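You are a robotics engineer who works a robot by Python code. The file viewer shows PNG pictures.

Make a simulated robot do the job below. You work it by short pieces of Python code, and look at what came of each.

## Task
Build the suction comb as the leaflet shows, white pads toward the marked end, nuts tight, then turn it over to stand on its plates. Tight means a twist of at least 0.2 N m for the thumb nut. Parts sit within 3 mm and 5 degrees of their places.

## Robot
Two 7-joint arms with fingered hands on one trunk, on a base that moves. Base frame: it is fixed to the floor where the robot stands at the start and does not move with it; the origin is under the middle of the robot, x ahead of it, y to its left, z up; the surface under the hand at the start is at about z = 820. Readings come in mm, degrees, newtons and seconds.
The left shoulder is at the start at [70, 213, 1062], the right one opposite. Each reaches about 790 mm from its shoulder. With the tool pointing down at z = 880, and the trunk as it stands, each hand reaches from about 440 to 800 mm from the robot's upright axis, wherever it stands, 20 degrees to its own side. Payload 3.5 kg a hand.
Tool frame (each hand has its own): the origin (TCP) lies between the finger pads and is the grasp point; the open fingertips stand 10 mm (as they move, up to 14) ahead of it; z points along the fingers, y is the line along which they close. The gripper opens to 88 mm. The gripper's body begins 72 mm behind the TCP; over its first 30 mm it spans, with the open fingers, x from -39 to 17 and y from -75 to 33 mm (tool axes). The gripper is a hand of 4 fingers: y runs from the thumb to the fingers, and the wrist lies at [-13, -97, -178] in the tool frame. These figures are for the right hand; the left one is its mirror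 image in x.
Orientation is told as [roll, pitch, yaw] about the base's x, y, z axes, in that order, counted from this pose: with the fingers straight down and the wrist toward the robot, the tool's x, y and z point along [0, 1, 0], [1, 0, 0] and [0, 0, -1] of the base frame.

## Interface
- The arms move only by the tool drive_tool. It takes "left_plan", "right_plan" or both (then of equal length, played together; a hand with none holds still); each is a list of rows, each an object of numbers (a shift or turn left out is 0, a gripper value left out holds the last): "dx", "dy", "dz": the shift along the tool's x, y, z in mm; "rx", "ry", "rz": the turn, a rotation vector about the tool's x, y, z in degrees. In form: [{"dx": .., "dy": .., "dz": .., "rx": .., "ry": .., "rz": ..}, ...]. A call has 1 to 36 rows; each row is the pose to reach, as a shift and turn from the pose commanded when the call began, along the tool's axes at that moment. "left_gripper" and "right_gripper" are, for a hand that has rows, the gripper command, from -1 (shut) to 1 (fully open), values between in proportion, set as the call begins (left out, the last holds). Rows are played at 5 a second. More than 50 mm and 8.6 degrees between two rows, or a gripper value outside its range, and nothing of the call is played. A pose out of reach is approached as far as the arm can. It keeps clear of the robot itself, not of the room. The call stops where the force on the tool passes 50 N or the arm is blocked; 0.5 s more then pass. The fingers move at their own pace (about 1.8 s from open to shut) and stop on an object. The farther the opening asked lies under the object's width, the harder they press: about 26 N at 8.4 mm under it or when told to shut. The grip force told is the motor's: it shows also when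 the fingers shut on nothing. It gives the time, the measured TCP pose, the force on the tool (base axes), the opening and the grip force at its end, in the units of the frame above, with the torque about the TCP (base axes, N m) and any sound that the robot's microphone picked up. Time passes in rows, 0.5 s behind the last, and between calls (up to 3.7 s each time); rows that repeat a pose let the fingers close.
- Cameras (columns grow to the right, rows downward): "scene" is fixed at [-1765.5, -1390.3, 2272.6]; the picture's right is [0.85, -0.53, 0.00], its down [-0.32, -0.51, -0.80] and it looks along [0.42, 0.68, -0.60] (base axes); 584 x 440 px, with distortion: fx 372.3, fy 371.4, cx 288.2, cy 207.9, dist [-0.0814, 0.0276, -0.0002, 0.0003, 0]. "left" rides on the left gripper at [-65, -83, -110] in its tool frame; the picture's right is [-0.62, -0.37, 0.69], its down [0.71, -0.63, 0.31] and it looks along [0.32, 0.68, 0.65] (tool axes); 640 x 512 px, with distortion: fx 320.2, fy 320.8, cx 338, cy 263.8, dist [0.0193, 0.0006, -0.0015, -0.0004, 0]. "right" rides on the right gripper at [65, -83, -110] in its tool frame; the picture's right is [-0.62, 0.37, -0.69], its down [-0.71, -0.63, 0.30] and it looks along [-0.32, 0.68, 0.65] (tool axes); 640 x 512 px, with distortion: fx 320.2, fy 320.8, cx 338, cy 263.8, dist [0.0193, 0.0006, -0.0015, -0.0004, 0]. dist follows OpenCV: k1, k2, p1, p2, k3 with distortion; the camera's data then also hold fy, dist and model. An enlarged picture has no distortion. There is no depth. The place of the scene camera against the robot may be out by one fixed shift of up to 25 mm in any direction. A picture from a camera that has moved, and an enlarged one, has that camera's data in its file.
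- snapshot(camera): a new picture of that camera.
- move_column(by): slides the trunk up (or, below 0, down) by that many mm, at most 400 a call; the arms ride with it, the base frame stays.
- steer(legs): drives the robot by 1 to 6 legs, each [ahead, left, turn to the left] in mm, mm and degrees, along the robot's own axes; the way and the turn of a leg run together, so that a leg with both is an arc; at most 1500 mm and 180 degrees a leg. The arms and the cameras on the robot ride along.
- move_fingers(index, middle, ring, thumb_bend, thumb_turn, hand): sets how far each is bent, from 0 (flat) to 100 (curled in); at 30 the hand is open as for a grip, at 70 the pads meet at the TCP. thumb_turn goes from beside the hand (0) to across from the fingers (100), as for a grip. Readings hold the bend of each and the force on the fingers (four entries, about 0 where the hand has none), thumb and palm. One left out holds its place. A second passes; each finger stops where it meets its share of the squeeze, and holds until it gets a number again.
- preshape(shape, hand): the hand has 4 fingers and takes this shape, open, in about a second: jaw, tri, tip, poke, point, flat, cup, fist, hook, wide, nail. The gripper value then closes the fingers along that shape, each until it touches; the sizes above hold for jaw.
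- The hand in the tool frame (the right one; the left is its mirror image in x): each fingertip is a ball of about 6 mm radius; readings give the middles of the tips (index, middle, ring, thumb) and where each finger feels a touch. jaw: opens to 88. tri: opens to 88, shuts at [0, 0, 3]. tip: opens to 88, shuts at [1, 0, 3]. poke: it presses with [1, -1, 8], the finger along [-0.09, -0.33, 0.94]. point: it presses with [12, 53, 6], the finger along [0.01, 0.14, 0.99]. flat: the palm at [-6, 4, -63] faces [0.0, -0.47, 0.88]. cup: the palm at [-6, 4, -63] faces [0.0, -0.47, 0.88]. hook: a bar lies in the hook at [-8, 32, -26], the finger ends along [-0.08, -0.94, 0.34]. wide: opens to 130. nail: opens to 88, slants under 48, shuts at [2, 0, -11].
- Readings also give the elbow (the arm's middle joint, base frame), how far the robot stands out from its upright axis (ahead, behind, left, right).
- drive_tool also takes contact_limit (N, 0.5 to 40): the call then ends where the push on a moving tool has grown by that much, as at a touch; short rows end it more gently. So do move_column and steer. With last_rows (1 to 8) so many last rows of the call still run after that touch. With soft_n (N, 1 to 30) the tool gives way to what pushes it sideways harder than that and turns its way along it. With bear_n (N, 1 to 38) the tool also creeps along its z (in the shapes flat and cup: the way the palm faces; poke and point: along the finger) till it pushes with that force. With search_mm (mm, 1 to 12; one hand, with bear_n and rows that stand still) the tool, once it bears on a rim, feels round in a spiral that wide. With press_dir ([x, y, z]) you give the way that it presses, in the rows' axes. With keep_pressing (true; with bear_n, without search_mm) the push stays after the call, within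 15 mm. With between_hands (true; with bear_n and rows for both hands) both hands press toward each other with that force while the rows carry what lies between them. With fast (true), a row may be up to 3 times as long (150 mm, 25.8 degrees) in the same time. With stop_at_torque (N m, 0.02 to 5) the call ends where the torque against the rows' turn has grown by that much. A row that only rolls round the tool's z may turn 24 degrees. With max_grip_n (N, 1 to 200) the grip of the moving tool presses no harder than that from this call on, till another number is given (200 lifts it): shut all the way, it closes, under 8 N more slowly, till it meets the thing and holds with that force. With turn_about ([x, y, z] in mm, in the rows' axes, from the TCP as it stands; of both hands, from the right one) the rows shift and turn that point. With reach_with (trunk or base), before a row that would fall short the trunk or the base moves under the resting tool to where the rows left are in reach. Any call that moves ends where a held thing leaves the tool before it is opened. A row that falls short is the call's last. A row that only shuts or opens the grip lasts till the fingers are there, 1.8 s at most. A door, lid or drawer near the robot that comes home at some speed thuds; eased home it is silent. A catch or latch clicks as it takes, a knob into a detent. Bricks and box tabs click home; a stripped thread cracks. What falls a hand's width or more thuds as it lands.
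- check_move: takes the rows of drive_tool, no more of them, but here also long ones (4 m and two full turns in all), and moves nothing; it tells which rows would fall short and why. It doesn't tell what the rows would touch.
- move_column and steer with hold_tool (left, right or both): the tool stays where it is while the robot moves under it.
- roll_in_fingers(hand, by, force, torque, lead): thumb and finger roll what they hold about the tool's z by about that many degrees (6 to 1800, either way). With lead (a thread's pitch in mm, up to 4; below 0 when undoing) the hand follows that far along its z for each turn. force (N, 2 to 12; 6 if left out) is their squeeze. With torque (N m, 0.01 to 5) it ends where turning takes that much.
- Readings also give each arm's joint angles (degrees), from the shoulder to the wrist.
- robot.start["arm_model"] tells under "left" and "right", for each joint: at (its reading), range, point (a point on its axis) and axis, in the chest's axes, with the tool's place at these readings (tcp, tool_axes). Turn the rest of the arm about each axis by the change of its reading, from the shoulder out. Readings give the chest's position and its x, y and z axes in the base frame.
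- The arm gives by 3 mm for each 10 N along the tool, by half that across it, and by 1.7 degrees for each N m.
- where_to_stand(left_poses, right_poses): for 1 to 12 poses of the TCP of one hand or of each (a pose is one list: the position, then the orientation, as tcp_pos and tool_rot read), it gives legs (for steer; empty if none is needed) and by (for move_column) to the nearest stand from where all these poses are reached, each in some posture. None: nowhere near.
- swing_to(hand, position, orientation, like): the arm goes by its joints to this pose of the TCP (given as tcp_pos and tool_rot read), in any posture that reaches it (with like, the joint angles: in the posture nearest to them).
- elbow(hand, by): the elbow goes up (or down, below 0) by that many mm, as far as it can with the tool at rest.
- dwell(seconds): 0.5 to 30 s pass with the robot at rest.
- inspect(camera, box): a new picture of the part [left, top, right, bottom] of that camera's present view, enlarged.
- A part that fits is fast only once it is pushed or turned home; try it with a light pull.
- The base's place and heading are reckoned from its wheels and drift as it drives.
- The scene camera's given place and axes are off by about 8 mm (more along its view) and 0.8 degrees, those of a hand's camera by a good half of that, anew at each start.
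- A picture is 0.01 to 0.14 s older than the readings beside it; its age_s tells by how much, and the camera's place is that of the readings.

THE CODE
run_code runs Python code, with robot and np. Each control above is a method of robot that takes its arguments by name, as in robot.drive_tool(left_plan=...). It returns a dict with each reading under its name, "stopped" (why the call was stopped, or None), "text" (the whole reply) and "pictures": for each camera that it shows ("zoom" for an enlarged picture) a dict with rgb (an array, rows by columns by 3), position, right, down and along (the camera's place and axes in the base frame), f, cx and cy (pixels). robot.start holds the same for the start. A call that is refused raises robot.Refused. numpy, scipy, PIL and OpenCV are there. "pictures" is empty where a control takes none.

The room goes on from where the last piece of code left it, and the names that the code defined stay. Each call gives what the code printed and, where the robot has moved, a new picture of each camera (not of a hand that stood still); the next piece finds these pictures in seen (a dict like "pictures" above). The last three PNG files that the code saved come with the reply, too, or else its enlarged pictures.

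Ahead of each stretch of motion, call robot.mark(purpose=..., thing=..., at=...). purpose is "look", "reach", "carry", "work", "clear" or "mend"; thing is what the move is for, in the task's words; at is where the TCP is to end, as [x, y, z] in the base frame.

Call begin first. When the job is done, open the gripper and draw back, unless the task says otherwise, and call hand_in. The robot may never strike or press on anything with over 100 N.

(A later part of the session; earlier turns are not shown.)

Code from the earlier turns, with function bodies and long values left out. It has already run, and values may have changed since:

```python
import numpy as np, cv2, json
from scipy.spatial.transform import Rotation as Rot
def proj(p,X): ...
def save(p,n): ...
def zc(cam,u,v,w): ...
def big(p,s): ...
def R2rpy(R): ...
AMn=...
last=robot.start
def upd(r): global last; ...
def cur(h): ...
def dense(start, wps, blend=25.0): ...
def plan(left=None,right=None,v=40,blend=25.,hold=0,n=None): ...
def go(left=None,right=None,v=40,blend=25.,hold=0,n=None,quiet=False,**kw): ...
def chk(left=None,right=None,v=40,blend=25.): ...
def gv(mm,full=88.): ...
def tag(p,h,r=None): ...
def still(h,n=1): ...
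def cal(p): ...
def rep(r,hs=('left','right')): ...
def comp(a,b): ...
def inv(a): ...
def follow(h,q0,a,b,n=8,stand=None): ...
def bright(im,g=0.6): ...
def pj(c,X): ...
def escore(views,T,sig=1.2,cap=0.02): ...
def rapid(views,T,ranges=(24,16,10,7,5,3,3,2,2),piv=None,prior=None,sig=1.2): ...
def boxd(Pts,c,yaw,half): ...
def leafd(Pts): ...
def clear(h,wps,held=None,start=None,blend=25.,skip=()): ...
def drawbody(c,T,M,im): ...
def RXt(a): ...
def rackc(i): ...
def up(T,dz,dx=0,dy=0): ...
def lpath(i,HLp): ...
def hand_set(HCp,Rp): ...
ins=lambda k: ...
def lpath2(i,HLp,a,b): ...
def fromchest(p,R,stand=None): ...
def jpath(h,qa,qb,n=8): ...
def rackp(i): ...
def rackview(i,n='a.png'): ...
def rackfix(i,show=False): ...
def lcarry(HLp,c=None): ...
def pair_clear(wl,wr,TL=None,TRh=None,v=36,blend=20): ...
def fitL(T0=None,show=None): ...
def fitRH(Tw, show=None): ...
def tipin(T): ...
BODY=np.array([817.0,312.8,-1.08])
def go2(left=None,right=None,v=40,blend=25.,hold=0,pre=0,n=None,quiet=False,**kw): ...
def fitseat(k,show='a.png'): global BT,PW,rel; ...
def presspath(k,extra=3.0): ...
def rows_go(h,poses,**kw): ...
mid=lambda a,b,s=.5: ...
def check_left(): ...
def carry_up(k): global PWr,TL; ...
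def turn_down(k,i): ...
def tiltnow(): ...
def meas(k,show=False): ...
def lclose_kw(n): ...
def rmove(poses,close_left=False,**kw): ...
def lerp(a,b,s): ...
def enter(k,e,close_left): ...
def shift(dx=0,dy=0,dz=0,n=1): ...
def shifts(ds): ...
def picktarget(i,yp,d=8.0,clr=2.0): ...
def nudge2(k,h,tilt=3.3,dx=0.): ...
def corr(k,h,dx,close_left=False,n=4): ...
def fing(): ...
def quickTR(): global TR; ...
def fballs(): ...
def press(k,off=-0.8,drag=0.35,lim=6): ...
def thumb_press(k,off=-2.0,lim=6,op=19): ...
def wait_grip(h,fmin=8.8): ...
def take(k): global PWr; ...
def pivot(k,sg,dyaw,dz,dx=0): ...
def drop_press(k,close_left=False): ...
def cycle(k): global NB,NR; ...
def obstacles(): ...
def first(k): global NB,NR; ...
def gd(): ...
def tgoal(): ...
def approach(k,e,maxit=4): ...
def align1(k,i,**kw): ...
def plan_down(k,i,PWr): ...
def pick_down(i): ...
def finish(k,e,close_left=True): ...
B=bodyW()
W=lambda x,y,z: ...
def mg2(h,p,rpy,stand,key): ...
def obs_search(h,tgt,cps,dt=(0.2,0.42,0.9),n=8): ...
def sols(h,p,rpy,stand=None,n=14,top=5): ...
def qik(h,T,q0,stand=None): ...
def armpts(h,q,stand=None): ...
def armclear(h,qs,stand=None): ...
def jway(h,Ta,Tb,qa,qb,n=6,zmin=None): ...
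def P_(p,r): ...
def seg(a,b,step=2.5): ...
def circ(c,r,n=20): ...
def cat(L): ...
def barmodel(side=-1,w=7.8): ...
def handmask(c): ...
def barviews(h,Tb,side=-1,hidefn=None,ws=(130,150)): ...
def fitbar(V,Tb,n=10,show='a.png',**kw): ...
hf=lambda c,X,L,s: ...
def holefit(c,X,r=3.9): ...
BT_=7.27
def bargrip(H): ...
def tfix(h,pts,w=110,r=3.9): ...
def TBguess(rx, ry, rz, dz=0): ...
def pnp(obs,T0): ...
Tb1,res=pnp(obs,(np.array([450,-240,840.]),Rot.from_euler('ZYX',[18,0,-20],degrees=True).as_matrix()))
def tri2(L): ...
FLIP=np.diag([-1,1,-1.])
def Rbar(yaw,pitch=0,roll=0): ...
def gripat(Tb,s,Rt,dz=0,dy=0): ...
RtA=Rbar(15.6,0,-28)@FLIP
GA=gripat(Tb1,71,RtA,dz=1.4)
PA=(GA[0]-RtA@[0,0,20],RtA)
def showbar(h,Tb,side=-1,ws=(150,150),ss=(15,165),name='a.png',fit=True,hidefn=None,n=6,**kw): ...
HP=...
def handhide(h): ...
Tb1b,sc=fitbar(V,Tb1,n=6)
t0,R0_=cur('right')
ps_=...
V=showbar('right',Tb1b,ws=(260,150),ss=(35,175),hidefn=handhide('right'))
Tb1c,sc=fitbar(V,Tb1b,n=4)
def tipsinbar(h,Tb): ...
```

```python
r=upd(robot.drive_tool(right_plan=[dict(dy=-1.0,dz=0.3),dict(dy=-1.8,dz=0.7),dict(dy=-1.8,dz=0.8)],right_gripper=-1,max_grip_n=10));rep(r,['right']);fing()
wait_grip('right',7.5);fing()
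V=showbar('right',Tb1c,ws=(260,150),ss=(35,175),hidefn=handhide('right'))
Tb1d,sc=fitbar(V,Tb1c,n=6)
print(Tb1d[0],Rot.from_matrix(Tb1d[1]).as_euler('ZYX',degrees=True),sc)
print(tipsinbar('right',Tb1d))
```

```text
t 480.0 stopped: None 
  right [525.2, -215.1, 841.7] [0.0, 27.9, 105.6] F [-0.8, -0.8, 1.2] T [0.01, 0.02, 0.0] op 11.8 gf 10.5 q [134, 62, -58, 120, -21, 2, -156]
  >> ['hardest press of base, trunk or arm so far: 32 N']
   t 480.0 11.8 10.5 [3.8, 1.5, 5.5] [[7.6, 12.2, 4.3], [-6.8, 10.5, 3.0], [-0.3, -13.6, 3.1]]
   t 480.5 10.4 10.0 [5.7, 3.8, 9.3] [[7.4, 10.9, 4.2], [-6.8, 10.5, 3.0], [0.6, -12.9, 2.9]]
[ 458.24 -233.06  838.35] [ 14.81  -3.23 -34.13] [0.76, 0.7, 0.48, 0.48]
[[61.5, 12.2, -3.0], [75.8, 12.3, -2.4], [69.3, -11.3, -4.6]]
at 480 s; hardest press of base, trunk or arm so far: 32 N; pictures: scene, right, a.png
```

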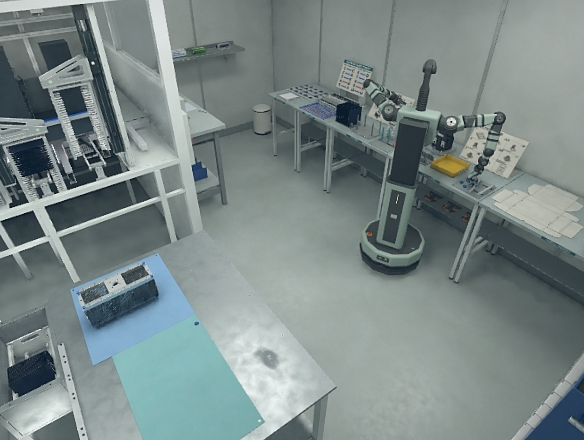

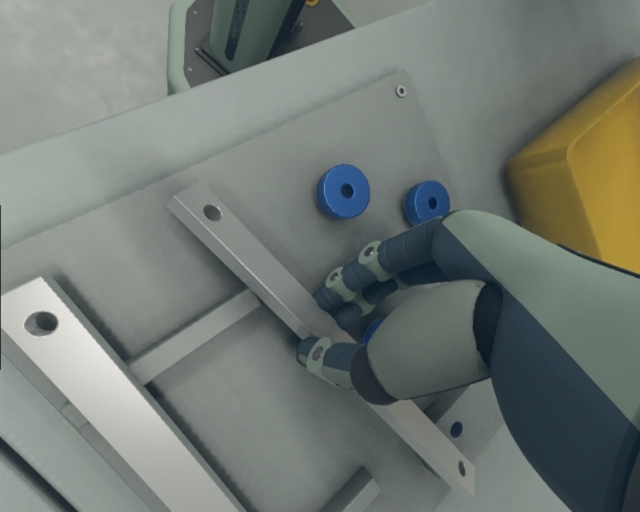

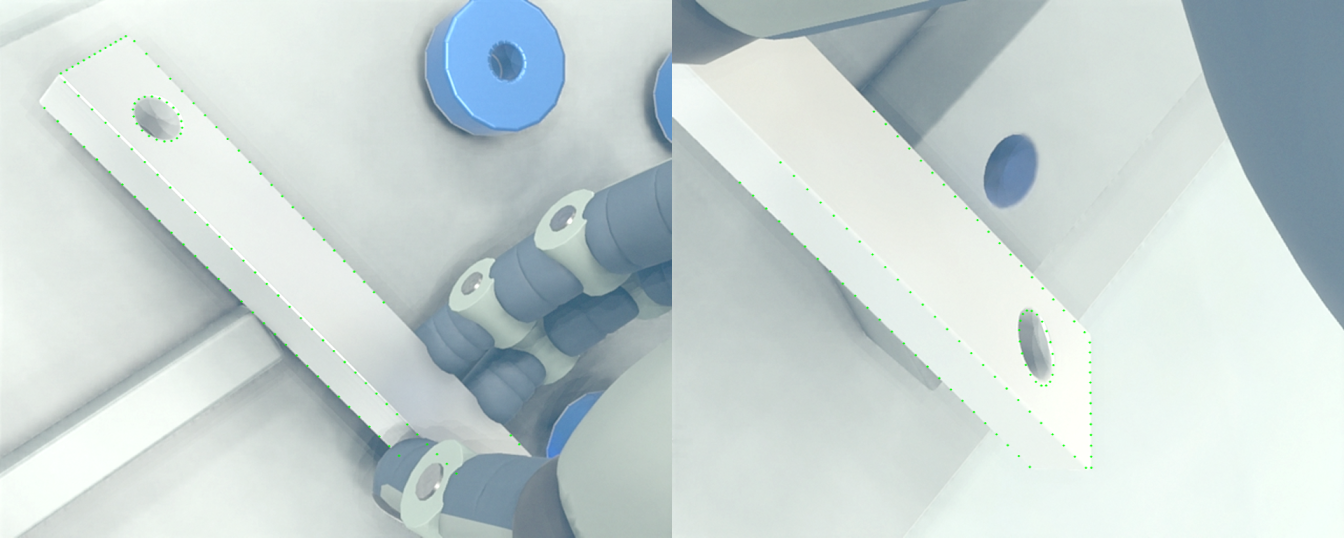

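```python
upd(robot.move_fingers(hand='right',ring=100));fing()
TH=comp(inv(cur('right')),Tb1d)   # bar in tool
def barpose(s,c,yaw,pitch=0,roll=0):
    Rm=Rbar(yaw,pitch,roll);return (np.array(c,float)-Rm@[s,0,-BT_/2],Rm)
pv=Tb1d[0]+Tb1d[1]@[170,0,-BT_/2];print(pv)
Ts=[barpose(170,[pv[0],pv[1]-1,849.5],15,-0.5,-24),barpose(170,[pv[0],pv[1],848.5],22.5,0,0),barpose(170,[pv[0],pv[1],845.5],22.5,0,0)]
wp=[comp(T,inv(TH)) for T in Ts]
for w in wp: print(w[0],R2rpy(w[1]))
robot.mark(purpose='mend',thing='bar',at=wp[-1][0].tolist())
r=go(right=wp,v=14,blend=4,hold=1);fing()
Tn=comp(cur('right'),TH)
V=showbar('right',Tn,ws=(260,150),ss=(35,175),hidefn=handhide('right'))
Tb1e,sc=fitbar(V,Tn,n=6)
print(Tb1e[0],Rot.from_matrix(Tb1e[1]).as_euler('ZYX',degrees=True),sc)
print(tipsinbar('right',Tb1e))
```

```text
t 481.4 10.2 9.7 [5.6, 3.8, 9.4] [[7.4, 10.9, 4.2], [-6.8, 10.5, 3.0], [0.6, -12.9, 2.9]]
[ 623.01 -191.6   844.91]
[ 525.42 -216.23  851.13] [  2.66  17.71 107.16]
[ 529.83 -228.89  851.78] [  2.24  -6.29 114.72]
[ 529.83 -228.89  848.78] [  2.24  -6.29 114.72]
t 485.1 stopped: None 
  right [531.2, -229.5, 848.9] [2.3, -6.4, 114.7] F [0.5, 1.3, -0.5] T [0.0, 0.0, -0.01] op 9.8 gf 9.4 q [133, 75, -57, 87, -30, -55, -155]
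  >> ['hardest press of base, trunk or arm so far: 32 N']
   t 485.1 9.8 9.4 [5.4, 4.1, 9.6] [[7.4, 10.9, 4.2], [-6.8, 10.5, 3.0], [-1.1, -12.8, 2.3]]
[ 469.93 -261.11  851.78] [25.08  0.92 -0.54] [0.74, 0.71, 0.48, 0.45]
[[61.5, 14.0, -4.4], [75.7, 13.5, -3.6], [69.9, -9.8, -5.6]]
at 485 s; hardest press of base, trunk or arm so far: 32 N; pictures: scene, right, a.png
```

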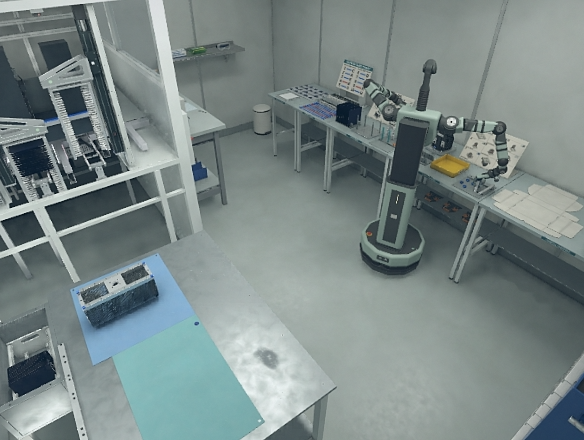

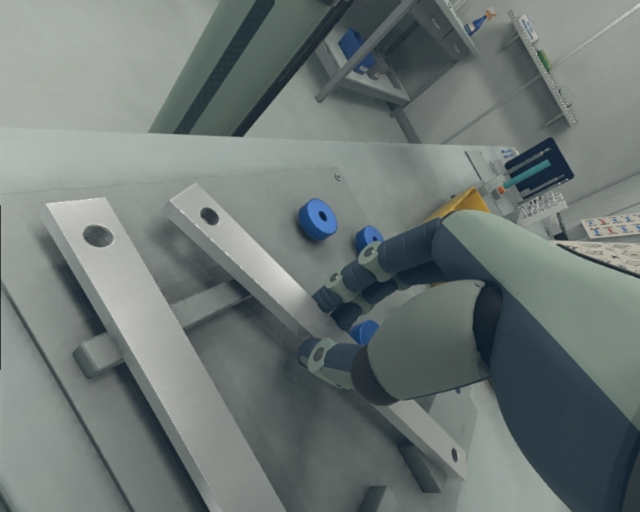

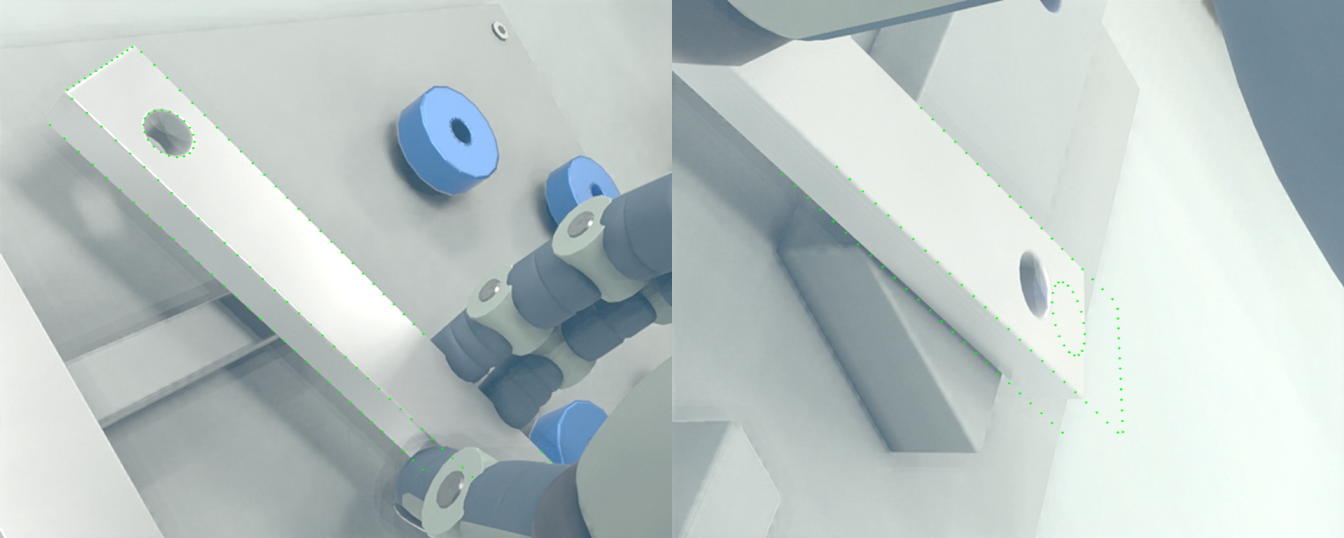

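```python
def fitbar2(V,Tb,piv=(65,0,-3.6),pitches=(-2,0,2,4,6),yaws=(-2,0,2),show='a.png'):
    piv=np.array(piv,float);best=[]
    for dp in pitches:
        for dy_ in yaws:
            Rm=Tb[1]@Rbar(dy_,dp,0);T=(Tb[0]+Tb[1]@piv-Rm@piv,Rm)
            T=rapid(V,T,ranges=(18,12,8,5,3,2,2));best.append((escore(V,T),T))
    best.sort(key=lambda x:-x[0]);T=best[0][1]
    if show: save(cv2.resize(np.hstack([drawbody(c,T,M,bright(c['rgb']).copy()) for c,M in V]),None,fx=.7,fy=.7,interpolation=cv2.INTER_AREA),show)
    return T,[round(float(b[0]),2) for b in best[:4]]
def ypr(T): return Rot.from_matrix(T[1]).as_euler('ZYX',degrees=True).round(2)
Tb1e,sc=fitbar2(V,Tn)
print(Tb1e[0],ypr(Tb1e),sc,Tb1e[0]+Tb1e[1]@[183.8,0,0])
print(tipsinbar('right',Tb1e))
```

```text
[ 469.91 -261.05  851.61] [26.23  2.23  0.47] [0.82, 0.72, 0.62, 0.6] [ 634.66 -179.88  844.47]
[[61.8, 12.7, -3.1], [76.0, 11.8, -1.9], [69.8, -11.3, -3.7]]
at 485 s; hardest press of base, trunk or arm so far: 32 N; pictures: a.png
```

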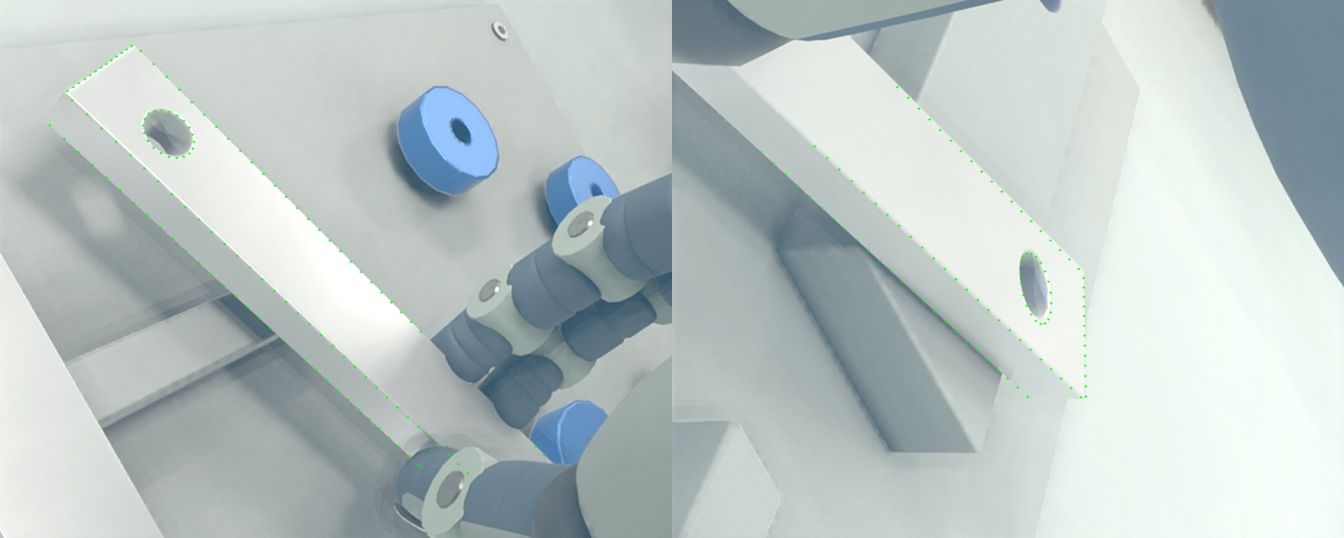

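```python
t0,R0_=cur('right')
r=rows_go('right',[(t0+[0,0,-d],R0_) for d in (1.5,3,4.2,5.0)],contact_limit=1.5)
fing()
r=upd(robot.drive_tool(**still('right',2),right_gripper=gv(23),max_grip_n=12));rep(r,['right']);fing()
Tn=barpose(170,Tb1e[0]+Tb1e[1]@[170,0,-BT_/2],26.2)
V=showbar('right',Tn,ws=(260,150),ss=(35,175),hidefn=handhide('right'))
Tb1f,sc=fitbar2(V,Tn,pitches=(-2,0,2))
print(Tb1f[0],ypr(Tb1f),sc,Tb1f[0]+Tb1f[1]@[183.8,0,0])
print(tipsinbar('right',Tb1f))
```

```text
t 486.6 stopped: stopped in row 4 (right hand): the force on the tool changed by as much as was asked; the commanded pose now lies on the row's line, as far along as the tool got 
  right [529.7, -228.7, 844.3] [2.3, -6.4, 114.7] F [-0.6, 0.0, -0.1] T [-0.02, 0.0, -0.05] op 9.8 gf 9.9 q [132, 76, -55, 86, -29, -55, -156]
  >> ['hardest press of base, trunk or arm so far: 32 N']
   t 486.6 9.8 9.9 [5.5, 4.2, 9.8] [[7.4, 10.9, 4.2], [-6.8, 10.5, 3.0], [-1.1, -12.8, 2.3]]
t 488.2 stopped: None 
  right [529.3, -229.1, 843.9] [2.3, -6.4, 114.7] F [0.0, -0.8, 0.9] T [0.02, 0.01, 0.0] op 21.5 gf 0.1 q [132, 76, -55, 86, -29, -55, -156]
  >> ['hardest press of base, trunk or arm so far: 32 N']
   t 488.2 21.5 0.1 [0.0, 0.0, 0.0] [[6.7, 18.4, 3.6], [-7.8, 17.6, 2.7], [-0.7, -19.5, 2.8]]
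[ 468.04 -259.97  844.26] [25.6  -0.54  0.09] [0.8, 0.75, 0.75, 0.74] [ 633.78 -180.54  846.  ]
[[62.0, 20.1, -2.2], [76.5, 19.1, -2.1], [68.8, -17.7, -6.0]]
at 488 s; hardest press of base, trunk or arm so far: 32 N; pictures: scene, right, a.png
```

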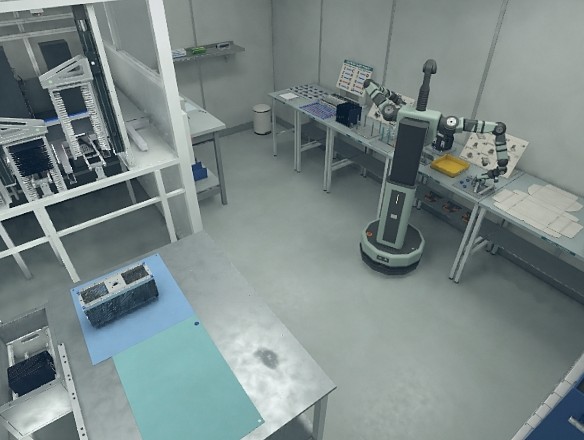

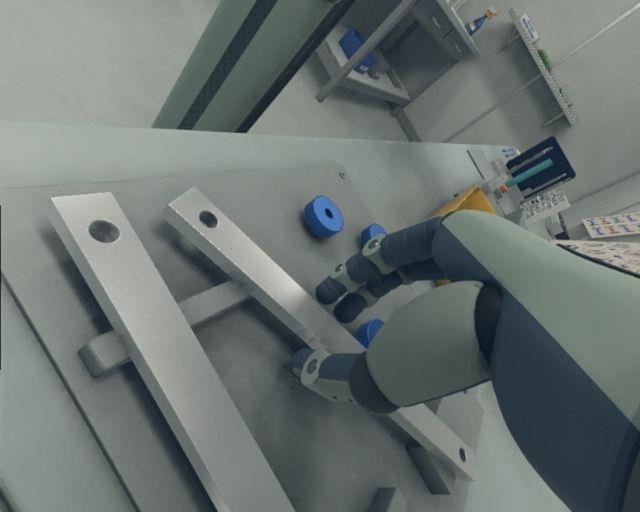

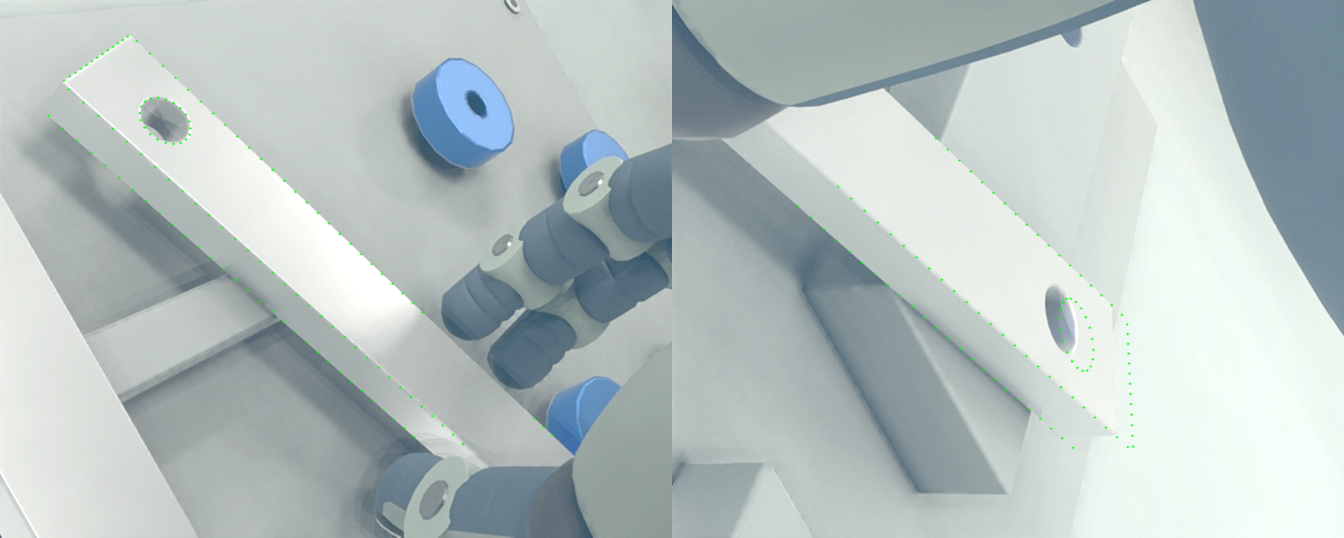

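```python
def barmodel(side=-1,w=7.8):
    return cat([seg((-12.6,w,0),(196.4,w,0),3.5),seg((-12.6,-w,0),(196.4,-w,0),3.5),seg((-12.6,side*w,-BT_),(196.4,side*w,-BT_),3.5),seg((-12.6,-w,0),(-12.6,w,0),1.2),seg((196.4,-w,0),(196.4,w,0),1.0),circ((0,0,0),3.9,24),circ((183.8,0,0),3.9,30)])
def fitbar3(V,Tb,show='a.png',span=3.):
    T0=rapid(V,Tb,ranges=(18,12,8,5,3));cpos=V[0][0]['position'];ax=np.cross(T0[1][:,0],cpos-T0[0]);ax/=np.linalg.norm(ax);best=[]
    for a in np.arange(-span,span+.01,0.5):
        dR=Rot.from_rotvec(ax*a,degrees=True).as_matrix();T=rapid(V,(T0[0],dR@T0[1]),ranges=(8,5,3,2,2));best.append((escore(V,T),T))
    best.sort(key=lambda x:-x[0]);T=best[0][1]
    if show: save(cv2.resize(np.hstack([drawbody(c,T,M,bright(c['rgb']).copy()) for c,M in V]),None,fx=.6,fy=.6,interpolation=cv2.INTER_AREA),show)
    return T,[round(float(b[0]),2) for b in best[:4]]
V=showbar('right',Tb1f,ws=(260,150),ss=(35,175),hidefn=handhide('right'))
Tb1f,sc=fitbar3(V,Tb1f)
print(Tb1f[0],ypr(Tb1f),sc,Tb1f[0]+Tb1f[1]@[183.8,0,0])
print(tipsinbar('right',Tb1f))
```

```text
[ 467.5  -259.19  843.32] [25.78 -0.24 -0.08] [0.82, 0.79, 0.75, 0.71] [ 633.   -179.25  844.08]
[[62.2, 19.0, -0.9], [76.8, 17.9, -0.7], [68.9, -18.8, -4.7]]
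at 488 s; hardest press of base, trunk or arm so far: 32 N; pictures: a.png
```

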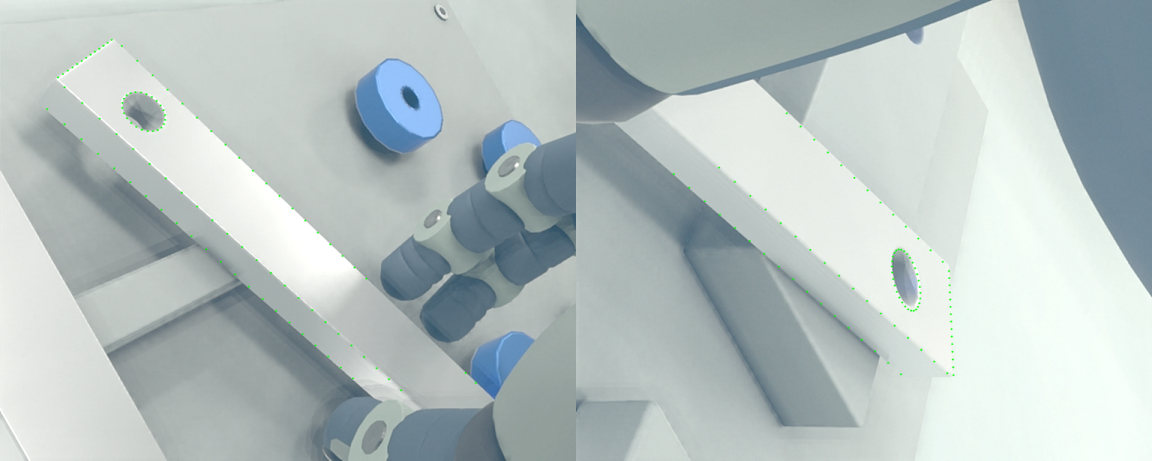

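```python
Tb1g=(Tb1f[0]+[0,0,0.2],Rbar(25.8))
G1=gripat(Tb1g,64,Rbar(25.8,-2,0)@FLIP,dz=-0.2)
robot.mark(purpose='reach',thing='bar',at=G1[0].tolist())
r=go(right=[G1],n=4,hold=1)
def lookbar(Tn,h='right',side=-1,ws=(260,150),ss=(35,175),span=3.,hide=None):
    V=showbar(h,Tn,side=side,ws=ws,ss=ss,hidefn=hide or handhide(h));T,sc=fitbar3(V,Tn,span=span)
    print('bar',T[0],ypr(T),sc,'far',T[0]+T[1]@[183.8,0,0]);print(' tips',tipsinbar('right',T));return T
Tb1h=lookbar(Tb1g)
```

```text
t 489.5 stopped: None 
  right [526.2, -231.4, 845.8] [-2.1, 0.2, 116.1] F [-0.4, -0.2, 0.2] T [-0.02, -0.01, -0.01] op 21.5 gf 0.1 q [132, 72, -61, 93, -34, -44, -160]
  >> ['hardest press of base, trunk or arm so far: 32 N']
bar [ 469.09 -260.12  844.96] [25.89 -0.32 -0.4 ] [0.87, 0.85, 0.75, 0.7] far [ 634.44 -179.87  846.  ]
 tips [[57.3, 19.3, -3.3], [71.7, 18.5, -1.9], [64.8, -18.6, -2.4]]
at 490 s; hardest press of base, trunk or arm so far: 32 N; pictures: scene, right, a.png
```

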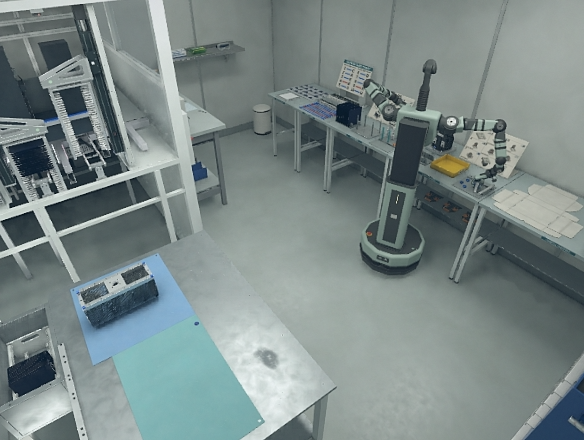

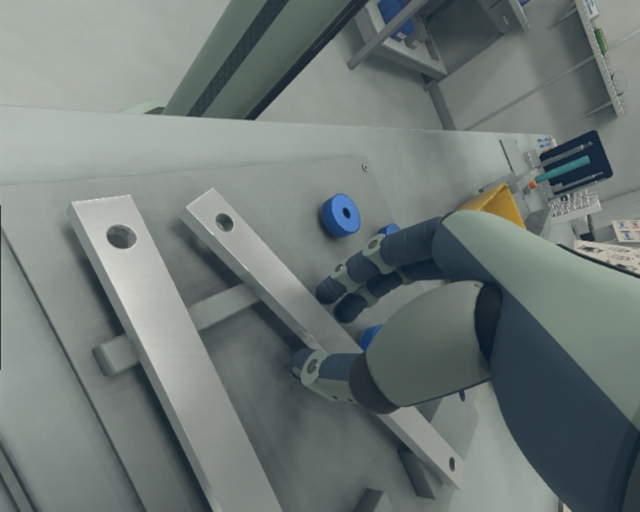

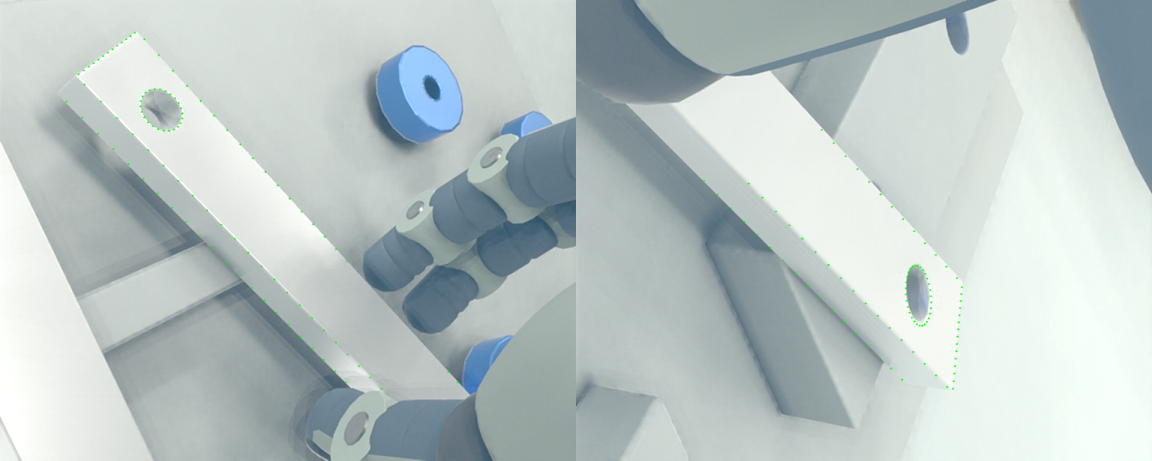

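```python
yb=BODY[2];print(BODY,B[0],AMn['right']['rg'].tolist())
def railgrip(side,xb,z,lean=0,dyaw=0,dy=0):
    # right-hand TCP over the rail at body x, height z over the rail; lean>0 toward the robot
    return (W(xb,side*71.9+dy,z),Rbar(yb+dyaw,-lean,0)@FLIP)
q0=np.array(last['right_joint angles'])
Tend=railgrip(-1,-104,30,-2.6,0,-1)
Tpre=railgrip(-1,-112,55,3,-2,-18)
print(Tend[0],R2rpy(Tend[1]))
T0=cur('right')
for mid in [[P_((545,-215,895),(-5,0,112)),P_((630,-100,915),(-5,0,98)),P_((690,80,915),(-5,0,88))],
            [P_((545,-215,895),(-5,0,112)),P_((660,-100,915),(-5,0,98)),P_((700,80,915),(-5,0,88))]]:
    wps=[T0,up(T0,30)]+mid+[Tpre,Tend];q=q0
    for a,b in zip(wps[:-1],wps[1:]):
        q,t_,m_,e_=follow('right',q,a,b,6);print(np.round(q).astype(int),round(t_),round(m_),round(e_,1))
    print(clear('right',wps[1:]))
    chk(right=wps[1:],v=30)
```

```text
[817.   312.8   -1.08] [817.  312.8 844.4] [[-66.0, 170.0], [-23.0, 147.0], [-147.0, 147.0], [2.0, 144.0], [-84.0, 84.0], [-115.0, 115.0], [-172.0, 172.0]]
[711.64 241.87 874.4 ] [ 2.6   0.   88.92]
[ 109   63  -60   94  -63  -38 -148] 35 21 0.0
[ 119   62  -66   98  -63  -37 -146] 10 21 0.0
[ 126   47  -55  112  -57  -24 -126] 20 22 0.0
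[ 122   29  -26  119  -45    0 -100] 30 25 0.0
[115  18   0 109 -28   7 -78] 26 26 0.0
[107  22   9  98 -22  -4 -77] 11 37 0.0
{('hand', 'table'): (14, 0.0, 0), ('hand', 'tray'): (26, 0.87, 0), ('hand', 'body'): (-8, 1.0, 0), ('hand', 'stack'): (7, 1.0, 5)}
rows 22
every row is in reach
right fingertips at the last pose, as now bent (base frame): [[707.0, 259.0, 869.0], [722.0, 259.0, 870.0], [737.0, 234.0, 919.0], [714.0, 222.0, 870.0]]
[ 109   63  -60   94  -63  -38 -148] 35 21 0.0
[ 119   62  -66   98  -63  -37 -146] 10 21 0.0
[ 126   48  -51  106  -56  -26 -121] 25 22 0.0
[122  29 -25 117 -45  -1 -98] 27 27 0.0
[115  18   0 109 -28   7 -78] 26 28 0.0
[107  22   9  98 -22  -4 -77] 11 37 0.0
{('hand', 'table'): (14, 0.0, 0), ('hand', 'tray'): (26, 0.87, 0), ('hand', 'body'): (-8, 1.0, 0), ('hand', 'stack'): (7, 1.0, 5)}
rows 23
every row is in reach
right fingertips at the last pose, as now bent (base frame): [[707.0, 259.0, 869.0], [722.0, 259.0, 870.0], [737.0, 234.0, 919.0], [714.0, 222.0, 870.0]]
at 490 s; hardest press of base, trunk or arm so far: 32 N; pictures: scene
```

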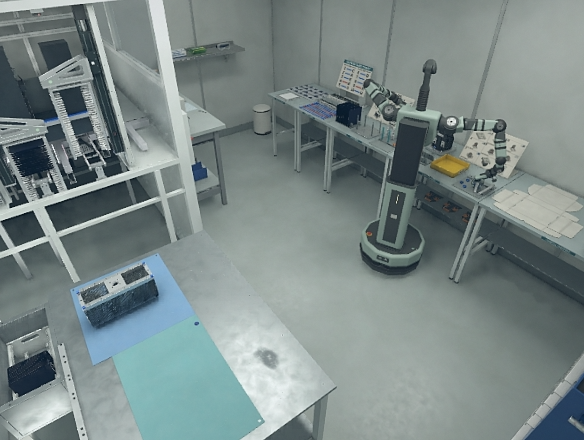

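```python
r=upd(robot.drive_tool(right_plan=[dict(dz=0.8),dict(dz=1.5),dict(dz=1.5)],right_gripper=-1,max_grip_n=12));fing()
wait_grip('right',10);fing()
upd(robot.move_fingers(hand='right',ring=100));fing()
Tb1i=lookbar(Tb1h)
TH=comp(inv(cur('right')),Tb1i);print(TH[0],Rot.from_matrix(FLIP@TH[1]).as_euler('ZYX',degrees=True))
```

```text
t 491.0 9.3 11.9 [7.2, 4.7, 12.3] [[7.1, 10.0, 4.1], [-7.2, 11.0, 2.8], [-0.2, -13.5, 2.3]]
   t 491.0 9.3 11.9 [7.2, 4.7, 12.3] [[7.1, 10.0, 4.1], [-7.2, 11.0, 2.8], [-0.2, -13.5, 2.3]]
   t 492.0 9.3 12.5 [6.7, 5.2, 12.0] [[7.4, 10.4, 4.3], [-7.2, 11.0, 2.8], [-0.2, -13.5, 2.3]]
bar [ 470.13 -261.16  842.61] [28.25  1.39  1.94] [0.42, 0.42, 0.4, 0.4] far [ 631.98 -174.17  838.16]
 tips [[57.7, 11.2, -2.6], [72.2, 11.3, -0.2], [64.2, -12.9, 0.7]]
[64.37 -3.04 -1.14] [2.16 3.28 2.12]
at 492 s; hardest press of base, trunk or arm so far: 32 N; pictures: scene, right, a.png
```

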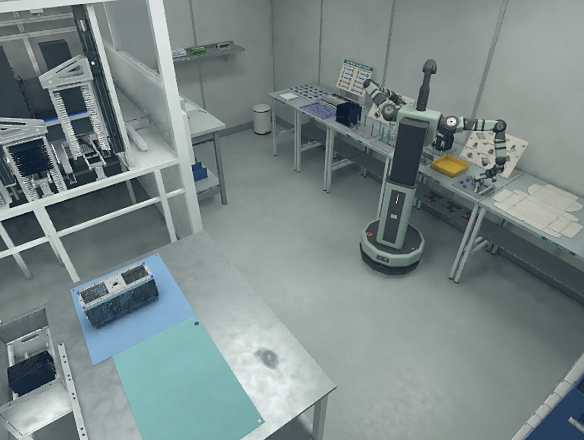

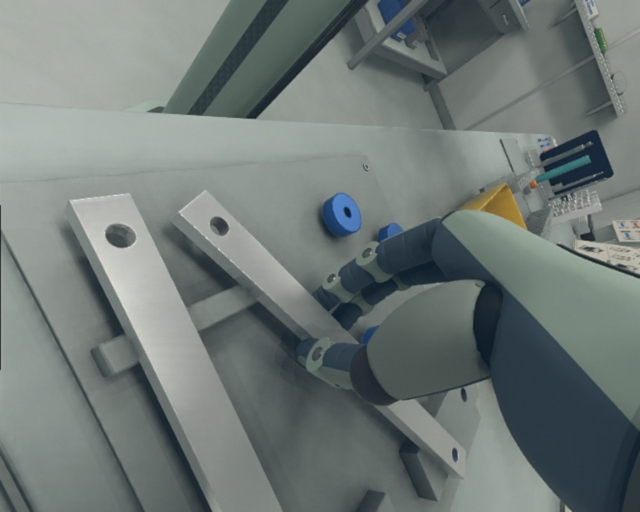

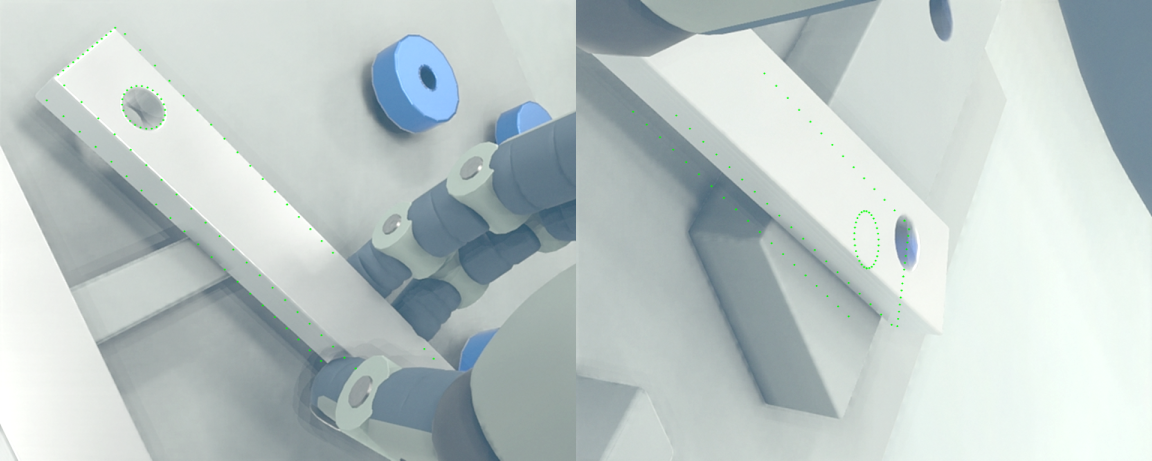

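```python
def coarse(V,Tb,s=64,yaws=np.arange(-6,6.1,1.),pitches=np.arange(-3,12.1,1.),top=6):
    piv=np.array([s,0,-3.6]);Vs=[(big({k:v for k,v in c.items() if not k.startswith('g')},0.25),M) for c,M in V];sc=[]
    for a in yaws:
        for b in pitches:
            Rm=Tb[1]@Rbar(a,b,0);T=(Tb[0]+Tb[1]@piv-Rm@piv,Rm);sc.append((escore(Vs,T,sig=2.5,cap=0.02),T))
    sc.sort(key=lambda x:-x[0]);out=[]
    for _,T in sc[:top]:
        T=rapid(Vs,T,ranges=(8,6,4,3));T=rapid(V,T,ranges=(8,5,3));out.append((escore(V,T),T))
    out.sort(key=lambda x:-x[0]);return out[0][1]
def lookbar(Tn,h='right',side=-1,ws=(260,170),ss=(35,175),span=2.,hide=None,s=64,**kw):
    V=showbar(h,Tn,side=side,ws=ws,ss=ss,hidefn=hide or handhide(h));T=coarse(V,Tn,s,**kw);T,sc=fitbar3(V,T,span=span)
    print('bar',T[0],ypr(T),sc,'far',T[0]+T[1]@[183.8,0,0]);print(' tips',tipsinbar('right',T))
    Th=comp(inv(cur('right')),T);print(' rel ypr',Rot.from_matrix(FLIP@Th[1]).as_euler('ZYX',degrees=True).round(2));return T
Tb1i=lookbar(Tb1h)
```

```text
bar [ 470.87 -262.44  844.32] [28.67 -0.16 -0.46] [0.91, 0.91, 0.79, 0.75] far [ 632.13 -174.25  844.85]
 tips [[57.6, 12.4, -5.3], [72.2, 12.3, -3.4], [64.1, -11.8, -3.3]]
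 rel ypr [ 2.58  1.73 -0.28]
at 492 s; hardest press of base, trunk or arm so far: 32 N; pictures: a.png
```

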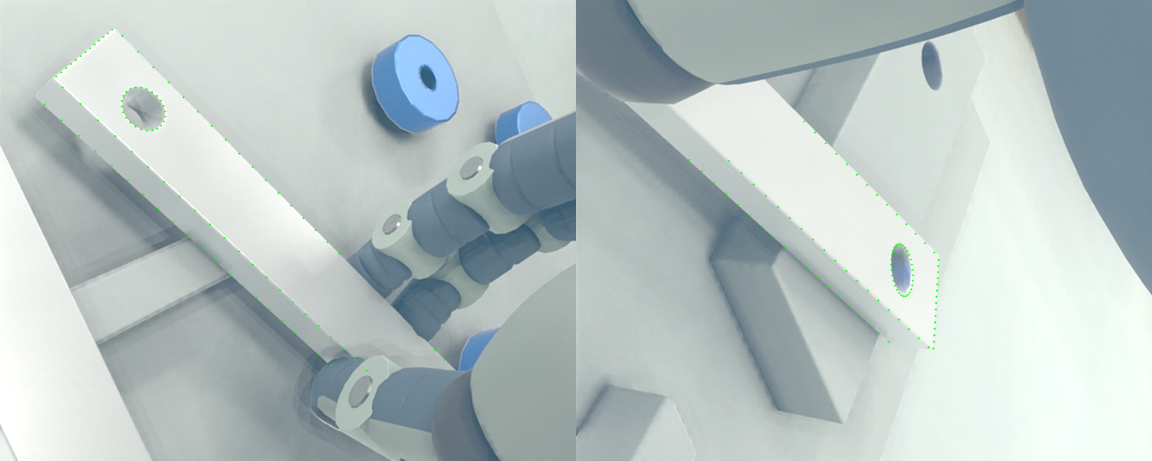

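```python
TH=comp(inv(cur('right')),Tb1i)
robot.mark(purpose='carry',thing='bar',at=Tend[0].tolist())
r=go(right=[up(cur('right'),22)],n=4);fing()
Tb1j=lookbar(comp(cur('right'),TH))
```

```text
t 493.1 stopped: None 
  right [525.3, -229.5, 864.3] [-1.9, 0.2, 116.1] F [-0.3, 0.7, -0.6] T [-0.02, 0.01, 0.01] op 9.3 gf 11.5 q [133, 68, -65, 96, -38, -44, -158]
  >> ['hardest press of base, trunk or arm so far: 32 N']
   t 493.1 9.3 11.5 [6.5, 5.0, 11.7] [[7.4, 10.4, 4.3], [-7.2, 11.0, 2.8], [-0.2, -13.5, 2.3]]
bar [ 469.96 -262.37  867.77] [28.89  1.91 -1.84] [0.77, 0.77, 0.73, 0.65] far [ 630.8  -173.63  861.65]
 tips [[57.8, 13.0, -5.7], [72.3, 12.8, -3.3], [64.1, -11.3, -4.0]]
 rel ypr [ 2.8   3.8  -1.55]
at 493 s; hardest press of base, trunk or arm so far: 32 N; pictures: scene, right, a.png
```

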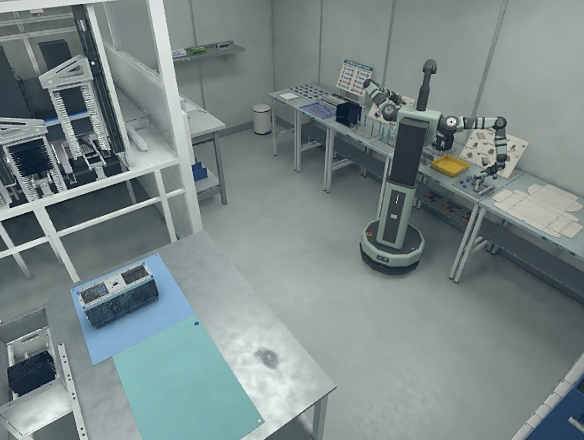

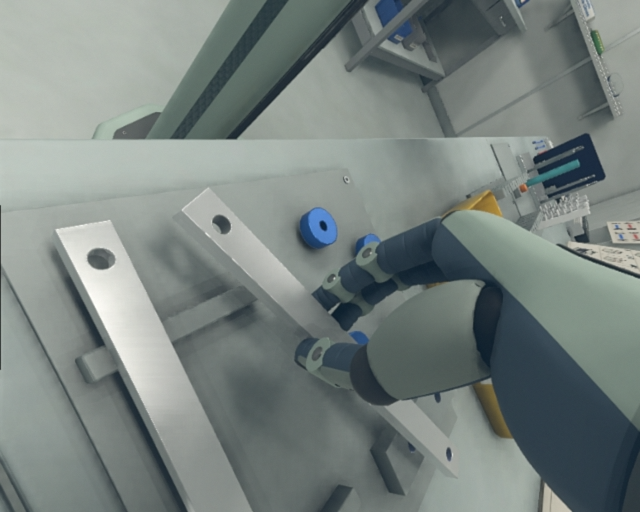

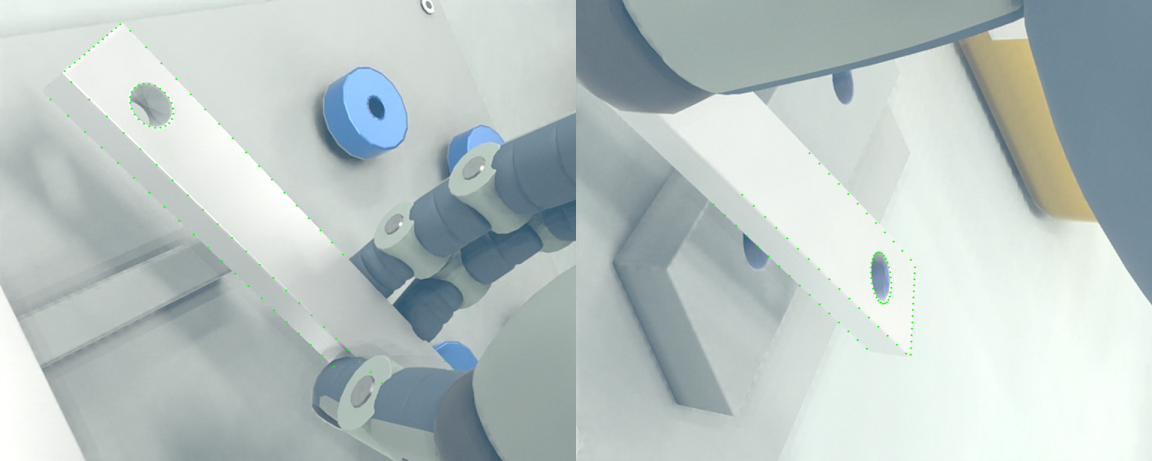

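```python
upd(robot.dwell(seconds=1.5));fing()
Tb1k=lookbar(Tb1j,yaws=[-1,0,1],pitches=np.arange(-1,6.))
```

```text
t 494.6 9.3 11.5 [6.5, 5.0, 11.7] [[7.4, 10.4, 4.3], [-7.2, 11.0, 2.8], [-0.2, -13.5, 2.3]]
bar [ 470.02 -262.4   867.54] [28.85  1.95 -1.65] [0.76, 0.76, 0.65, 0.64] far [ 630.91 -173.76  861.29]
 tips [[57.8, 12.9, -5.7], [72.3, 12.7, -3.2], [64.1, -11.4, -3.9]]
 rel ypr [ 2.76  3.84 -1.46]
at 495 s; hardest press of base, trunk or arm so far: 32 N; pictures: scene, a.png
```

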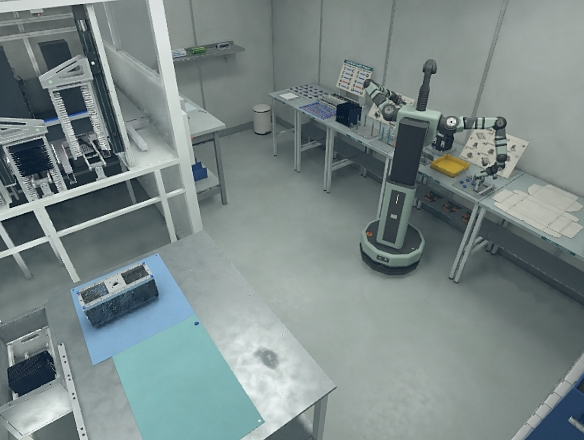

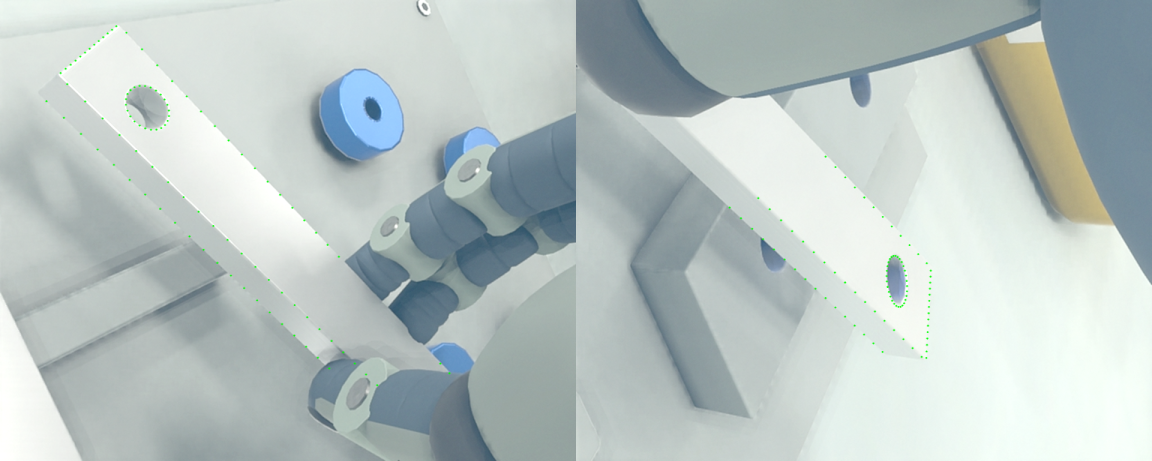

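```python
TH=comp(inv(cur('right')),Tb1k)
def barB(s,xb,yb_,zb,dyaw=0,pitch=0,roll=0):
    # bar pose with the middle of its underside at s placed at body coords
    Rm=B[1]@Rbar(dyaw,pitch,roll);return (W(xb,yb_,zb)-Rm@[s,0,-BT_],Rm)
def tcpfor(Tb): return comp(Tb,inv(TH))
Tpre=tcpfor(barB(64,-112,-82,34,-1.5,2))
print(Tpre[0],R2rpy(Tpre[1]))
wps=[P_((545,-205,900),(-4,0,112)),P_((635,-100,918),(-4,0,98)),P_((690,80,918),(-4,0,86)),up(Tpre,18,-2,-35),Tpre]
print(clear('right',wps))
pl=plan(right=wps,v=28);print(len(pl['right_plan']));print(robot.check_move(**pl)['text'])
# bar clearance along the way
X=dense(cur('right'),wps,25.);mn={}
for i in range(0,len(X),4):
    T=comp((X[i,:3],Rot.from_quat(X[i,3:]).as_matrix()),TH);Pb=T[0]+np.array([[s,y,-BT_] for s in np.linspace(-12.6,196.4,22) for y in(-7.8,7.8)])@T[1].T
    for n,d in [(n,boxd(Pb,*o)) for n,*o in obstacles()]+[('leaflet',leafd(Pb))]: mn[n]=min(mn.get(n,999),round(d.min()))
print(mn)
```

```text
[704.19 234.94 884.46] [-1.77 -1.54 84.61]
{('hand', 'table'): (32, 0.0, 0), ('hand', 'tray'): (26, 0.9, 0), ('hand', 'body'): (4, 1.0, 0), ('hand', 'stack'): (25, 1.0, 5)}
22
every row is in reach
right fingertips at the last pose, as now bent (base frame): [[700.0, 243.0, 882.0], [715.0, 243.0, 883.0], [725.0, 221.0, 938.0], [706.0, 219.0, 883.0]]
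{'tray': 29, 'body': 5, 'posts': 299, 'table': 33, 'rackbase': 36, 'stack': 16, 'leaflet': 34}
at 495 s; hardest press of base, trunk or arm so far: 32 N; pictures: scene
```

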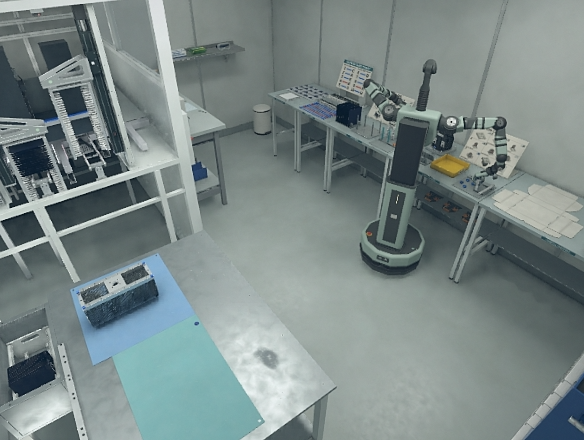

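```python
r=go(right=wps,v=28,hold=1);fing()
Tb2=lookbar(comp(cur('right'),TH),yaws=[-2,-1,0,1,2],pitches=np.arange(-2,6.))
print('in body',comp(inv(B),Tb2)[0],ypr(comp(inv(B),Tb2)))
pr=robot.snapshot(camera='right')['pictures']['right'];save(big(pr,2),'b.png')
```

```text
t 499.9 stopped: None 
  right [707.5, 232.8, 889.0] [-2.1, -1.6, 84.5] F [0.0, -0.2, -1.5] T [-0.02, 0.04, -0.01] op 9.2 gf 11.9 q [111, 29, 12, 108, -16, 6, -83]
  >> ['hardest press of base, trunk or arm so far: 32 N']
   t 499.9 9.2 11.9 [6.5, 5.1, 11.5] [[7.4, 10.4, 4.3], [-7.2, 11.0, 2.8], [-0.2, -13.5, 2.3]]
bar [643.11 233.49 894.76] [-2.65  3.93  0.68] [0.8, 0.8, 0.74, 0.63] far [826.29 225.   882.16]
 tips [[58.2, 13.1, -6.2], [72.6, 12.9, -3.2], [64.4, -11.2, -3.9]]
 rel ypr [ 2.75  6.11 -0.82]
in body [-172.36  -82.58   50.36] [-1.57  3.93  0.68]
at 500 s; hardest press of base, trunk or arm so far: 32 N; pictures: scene, right, a.png, b.png
```

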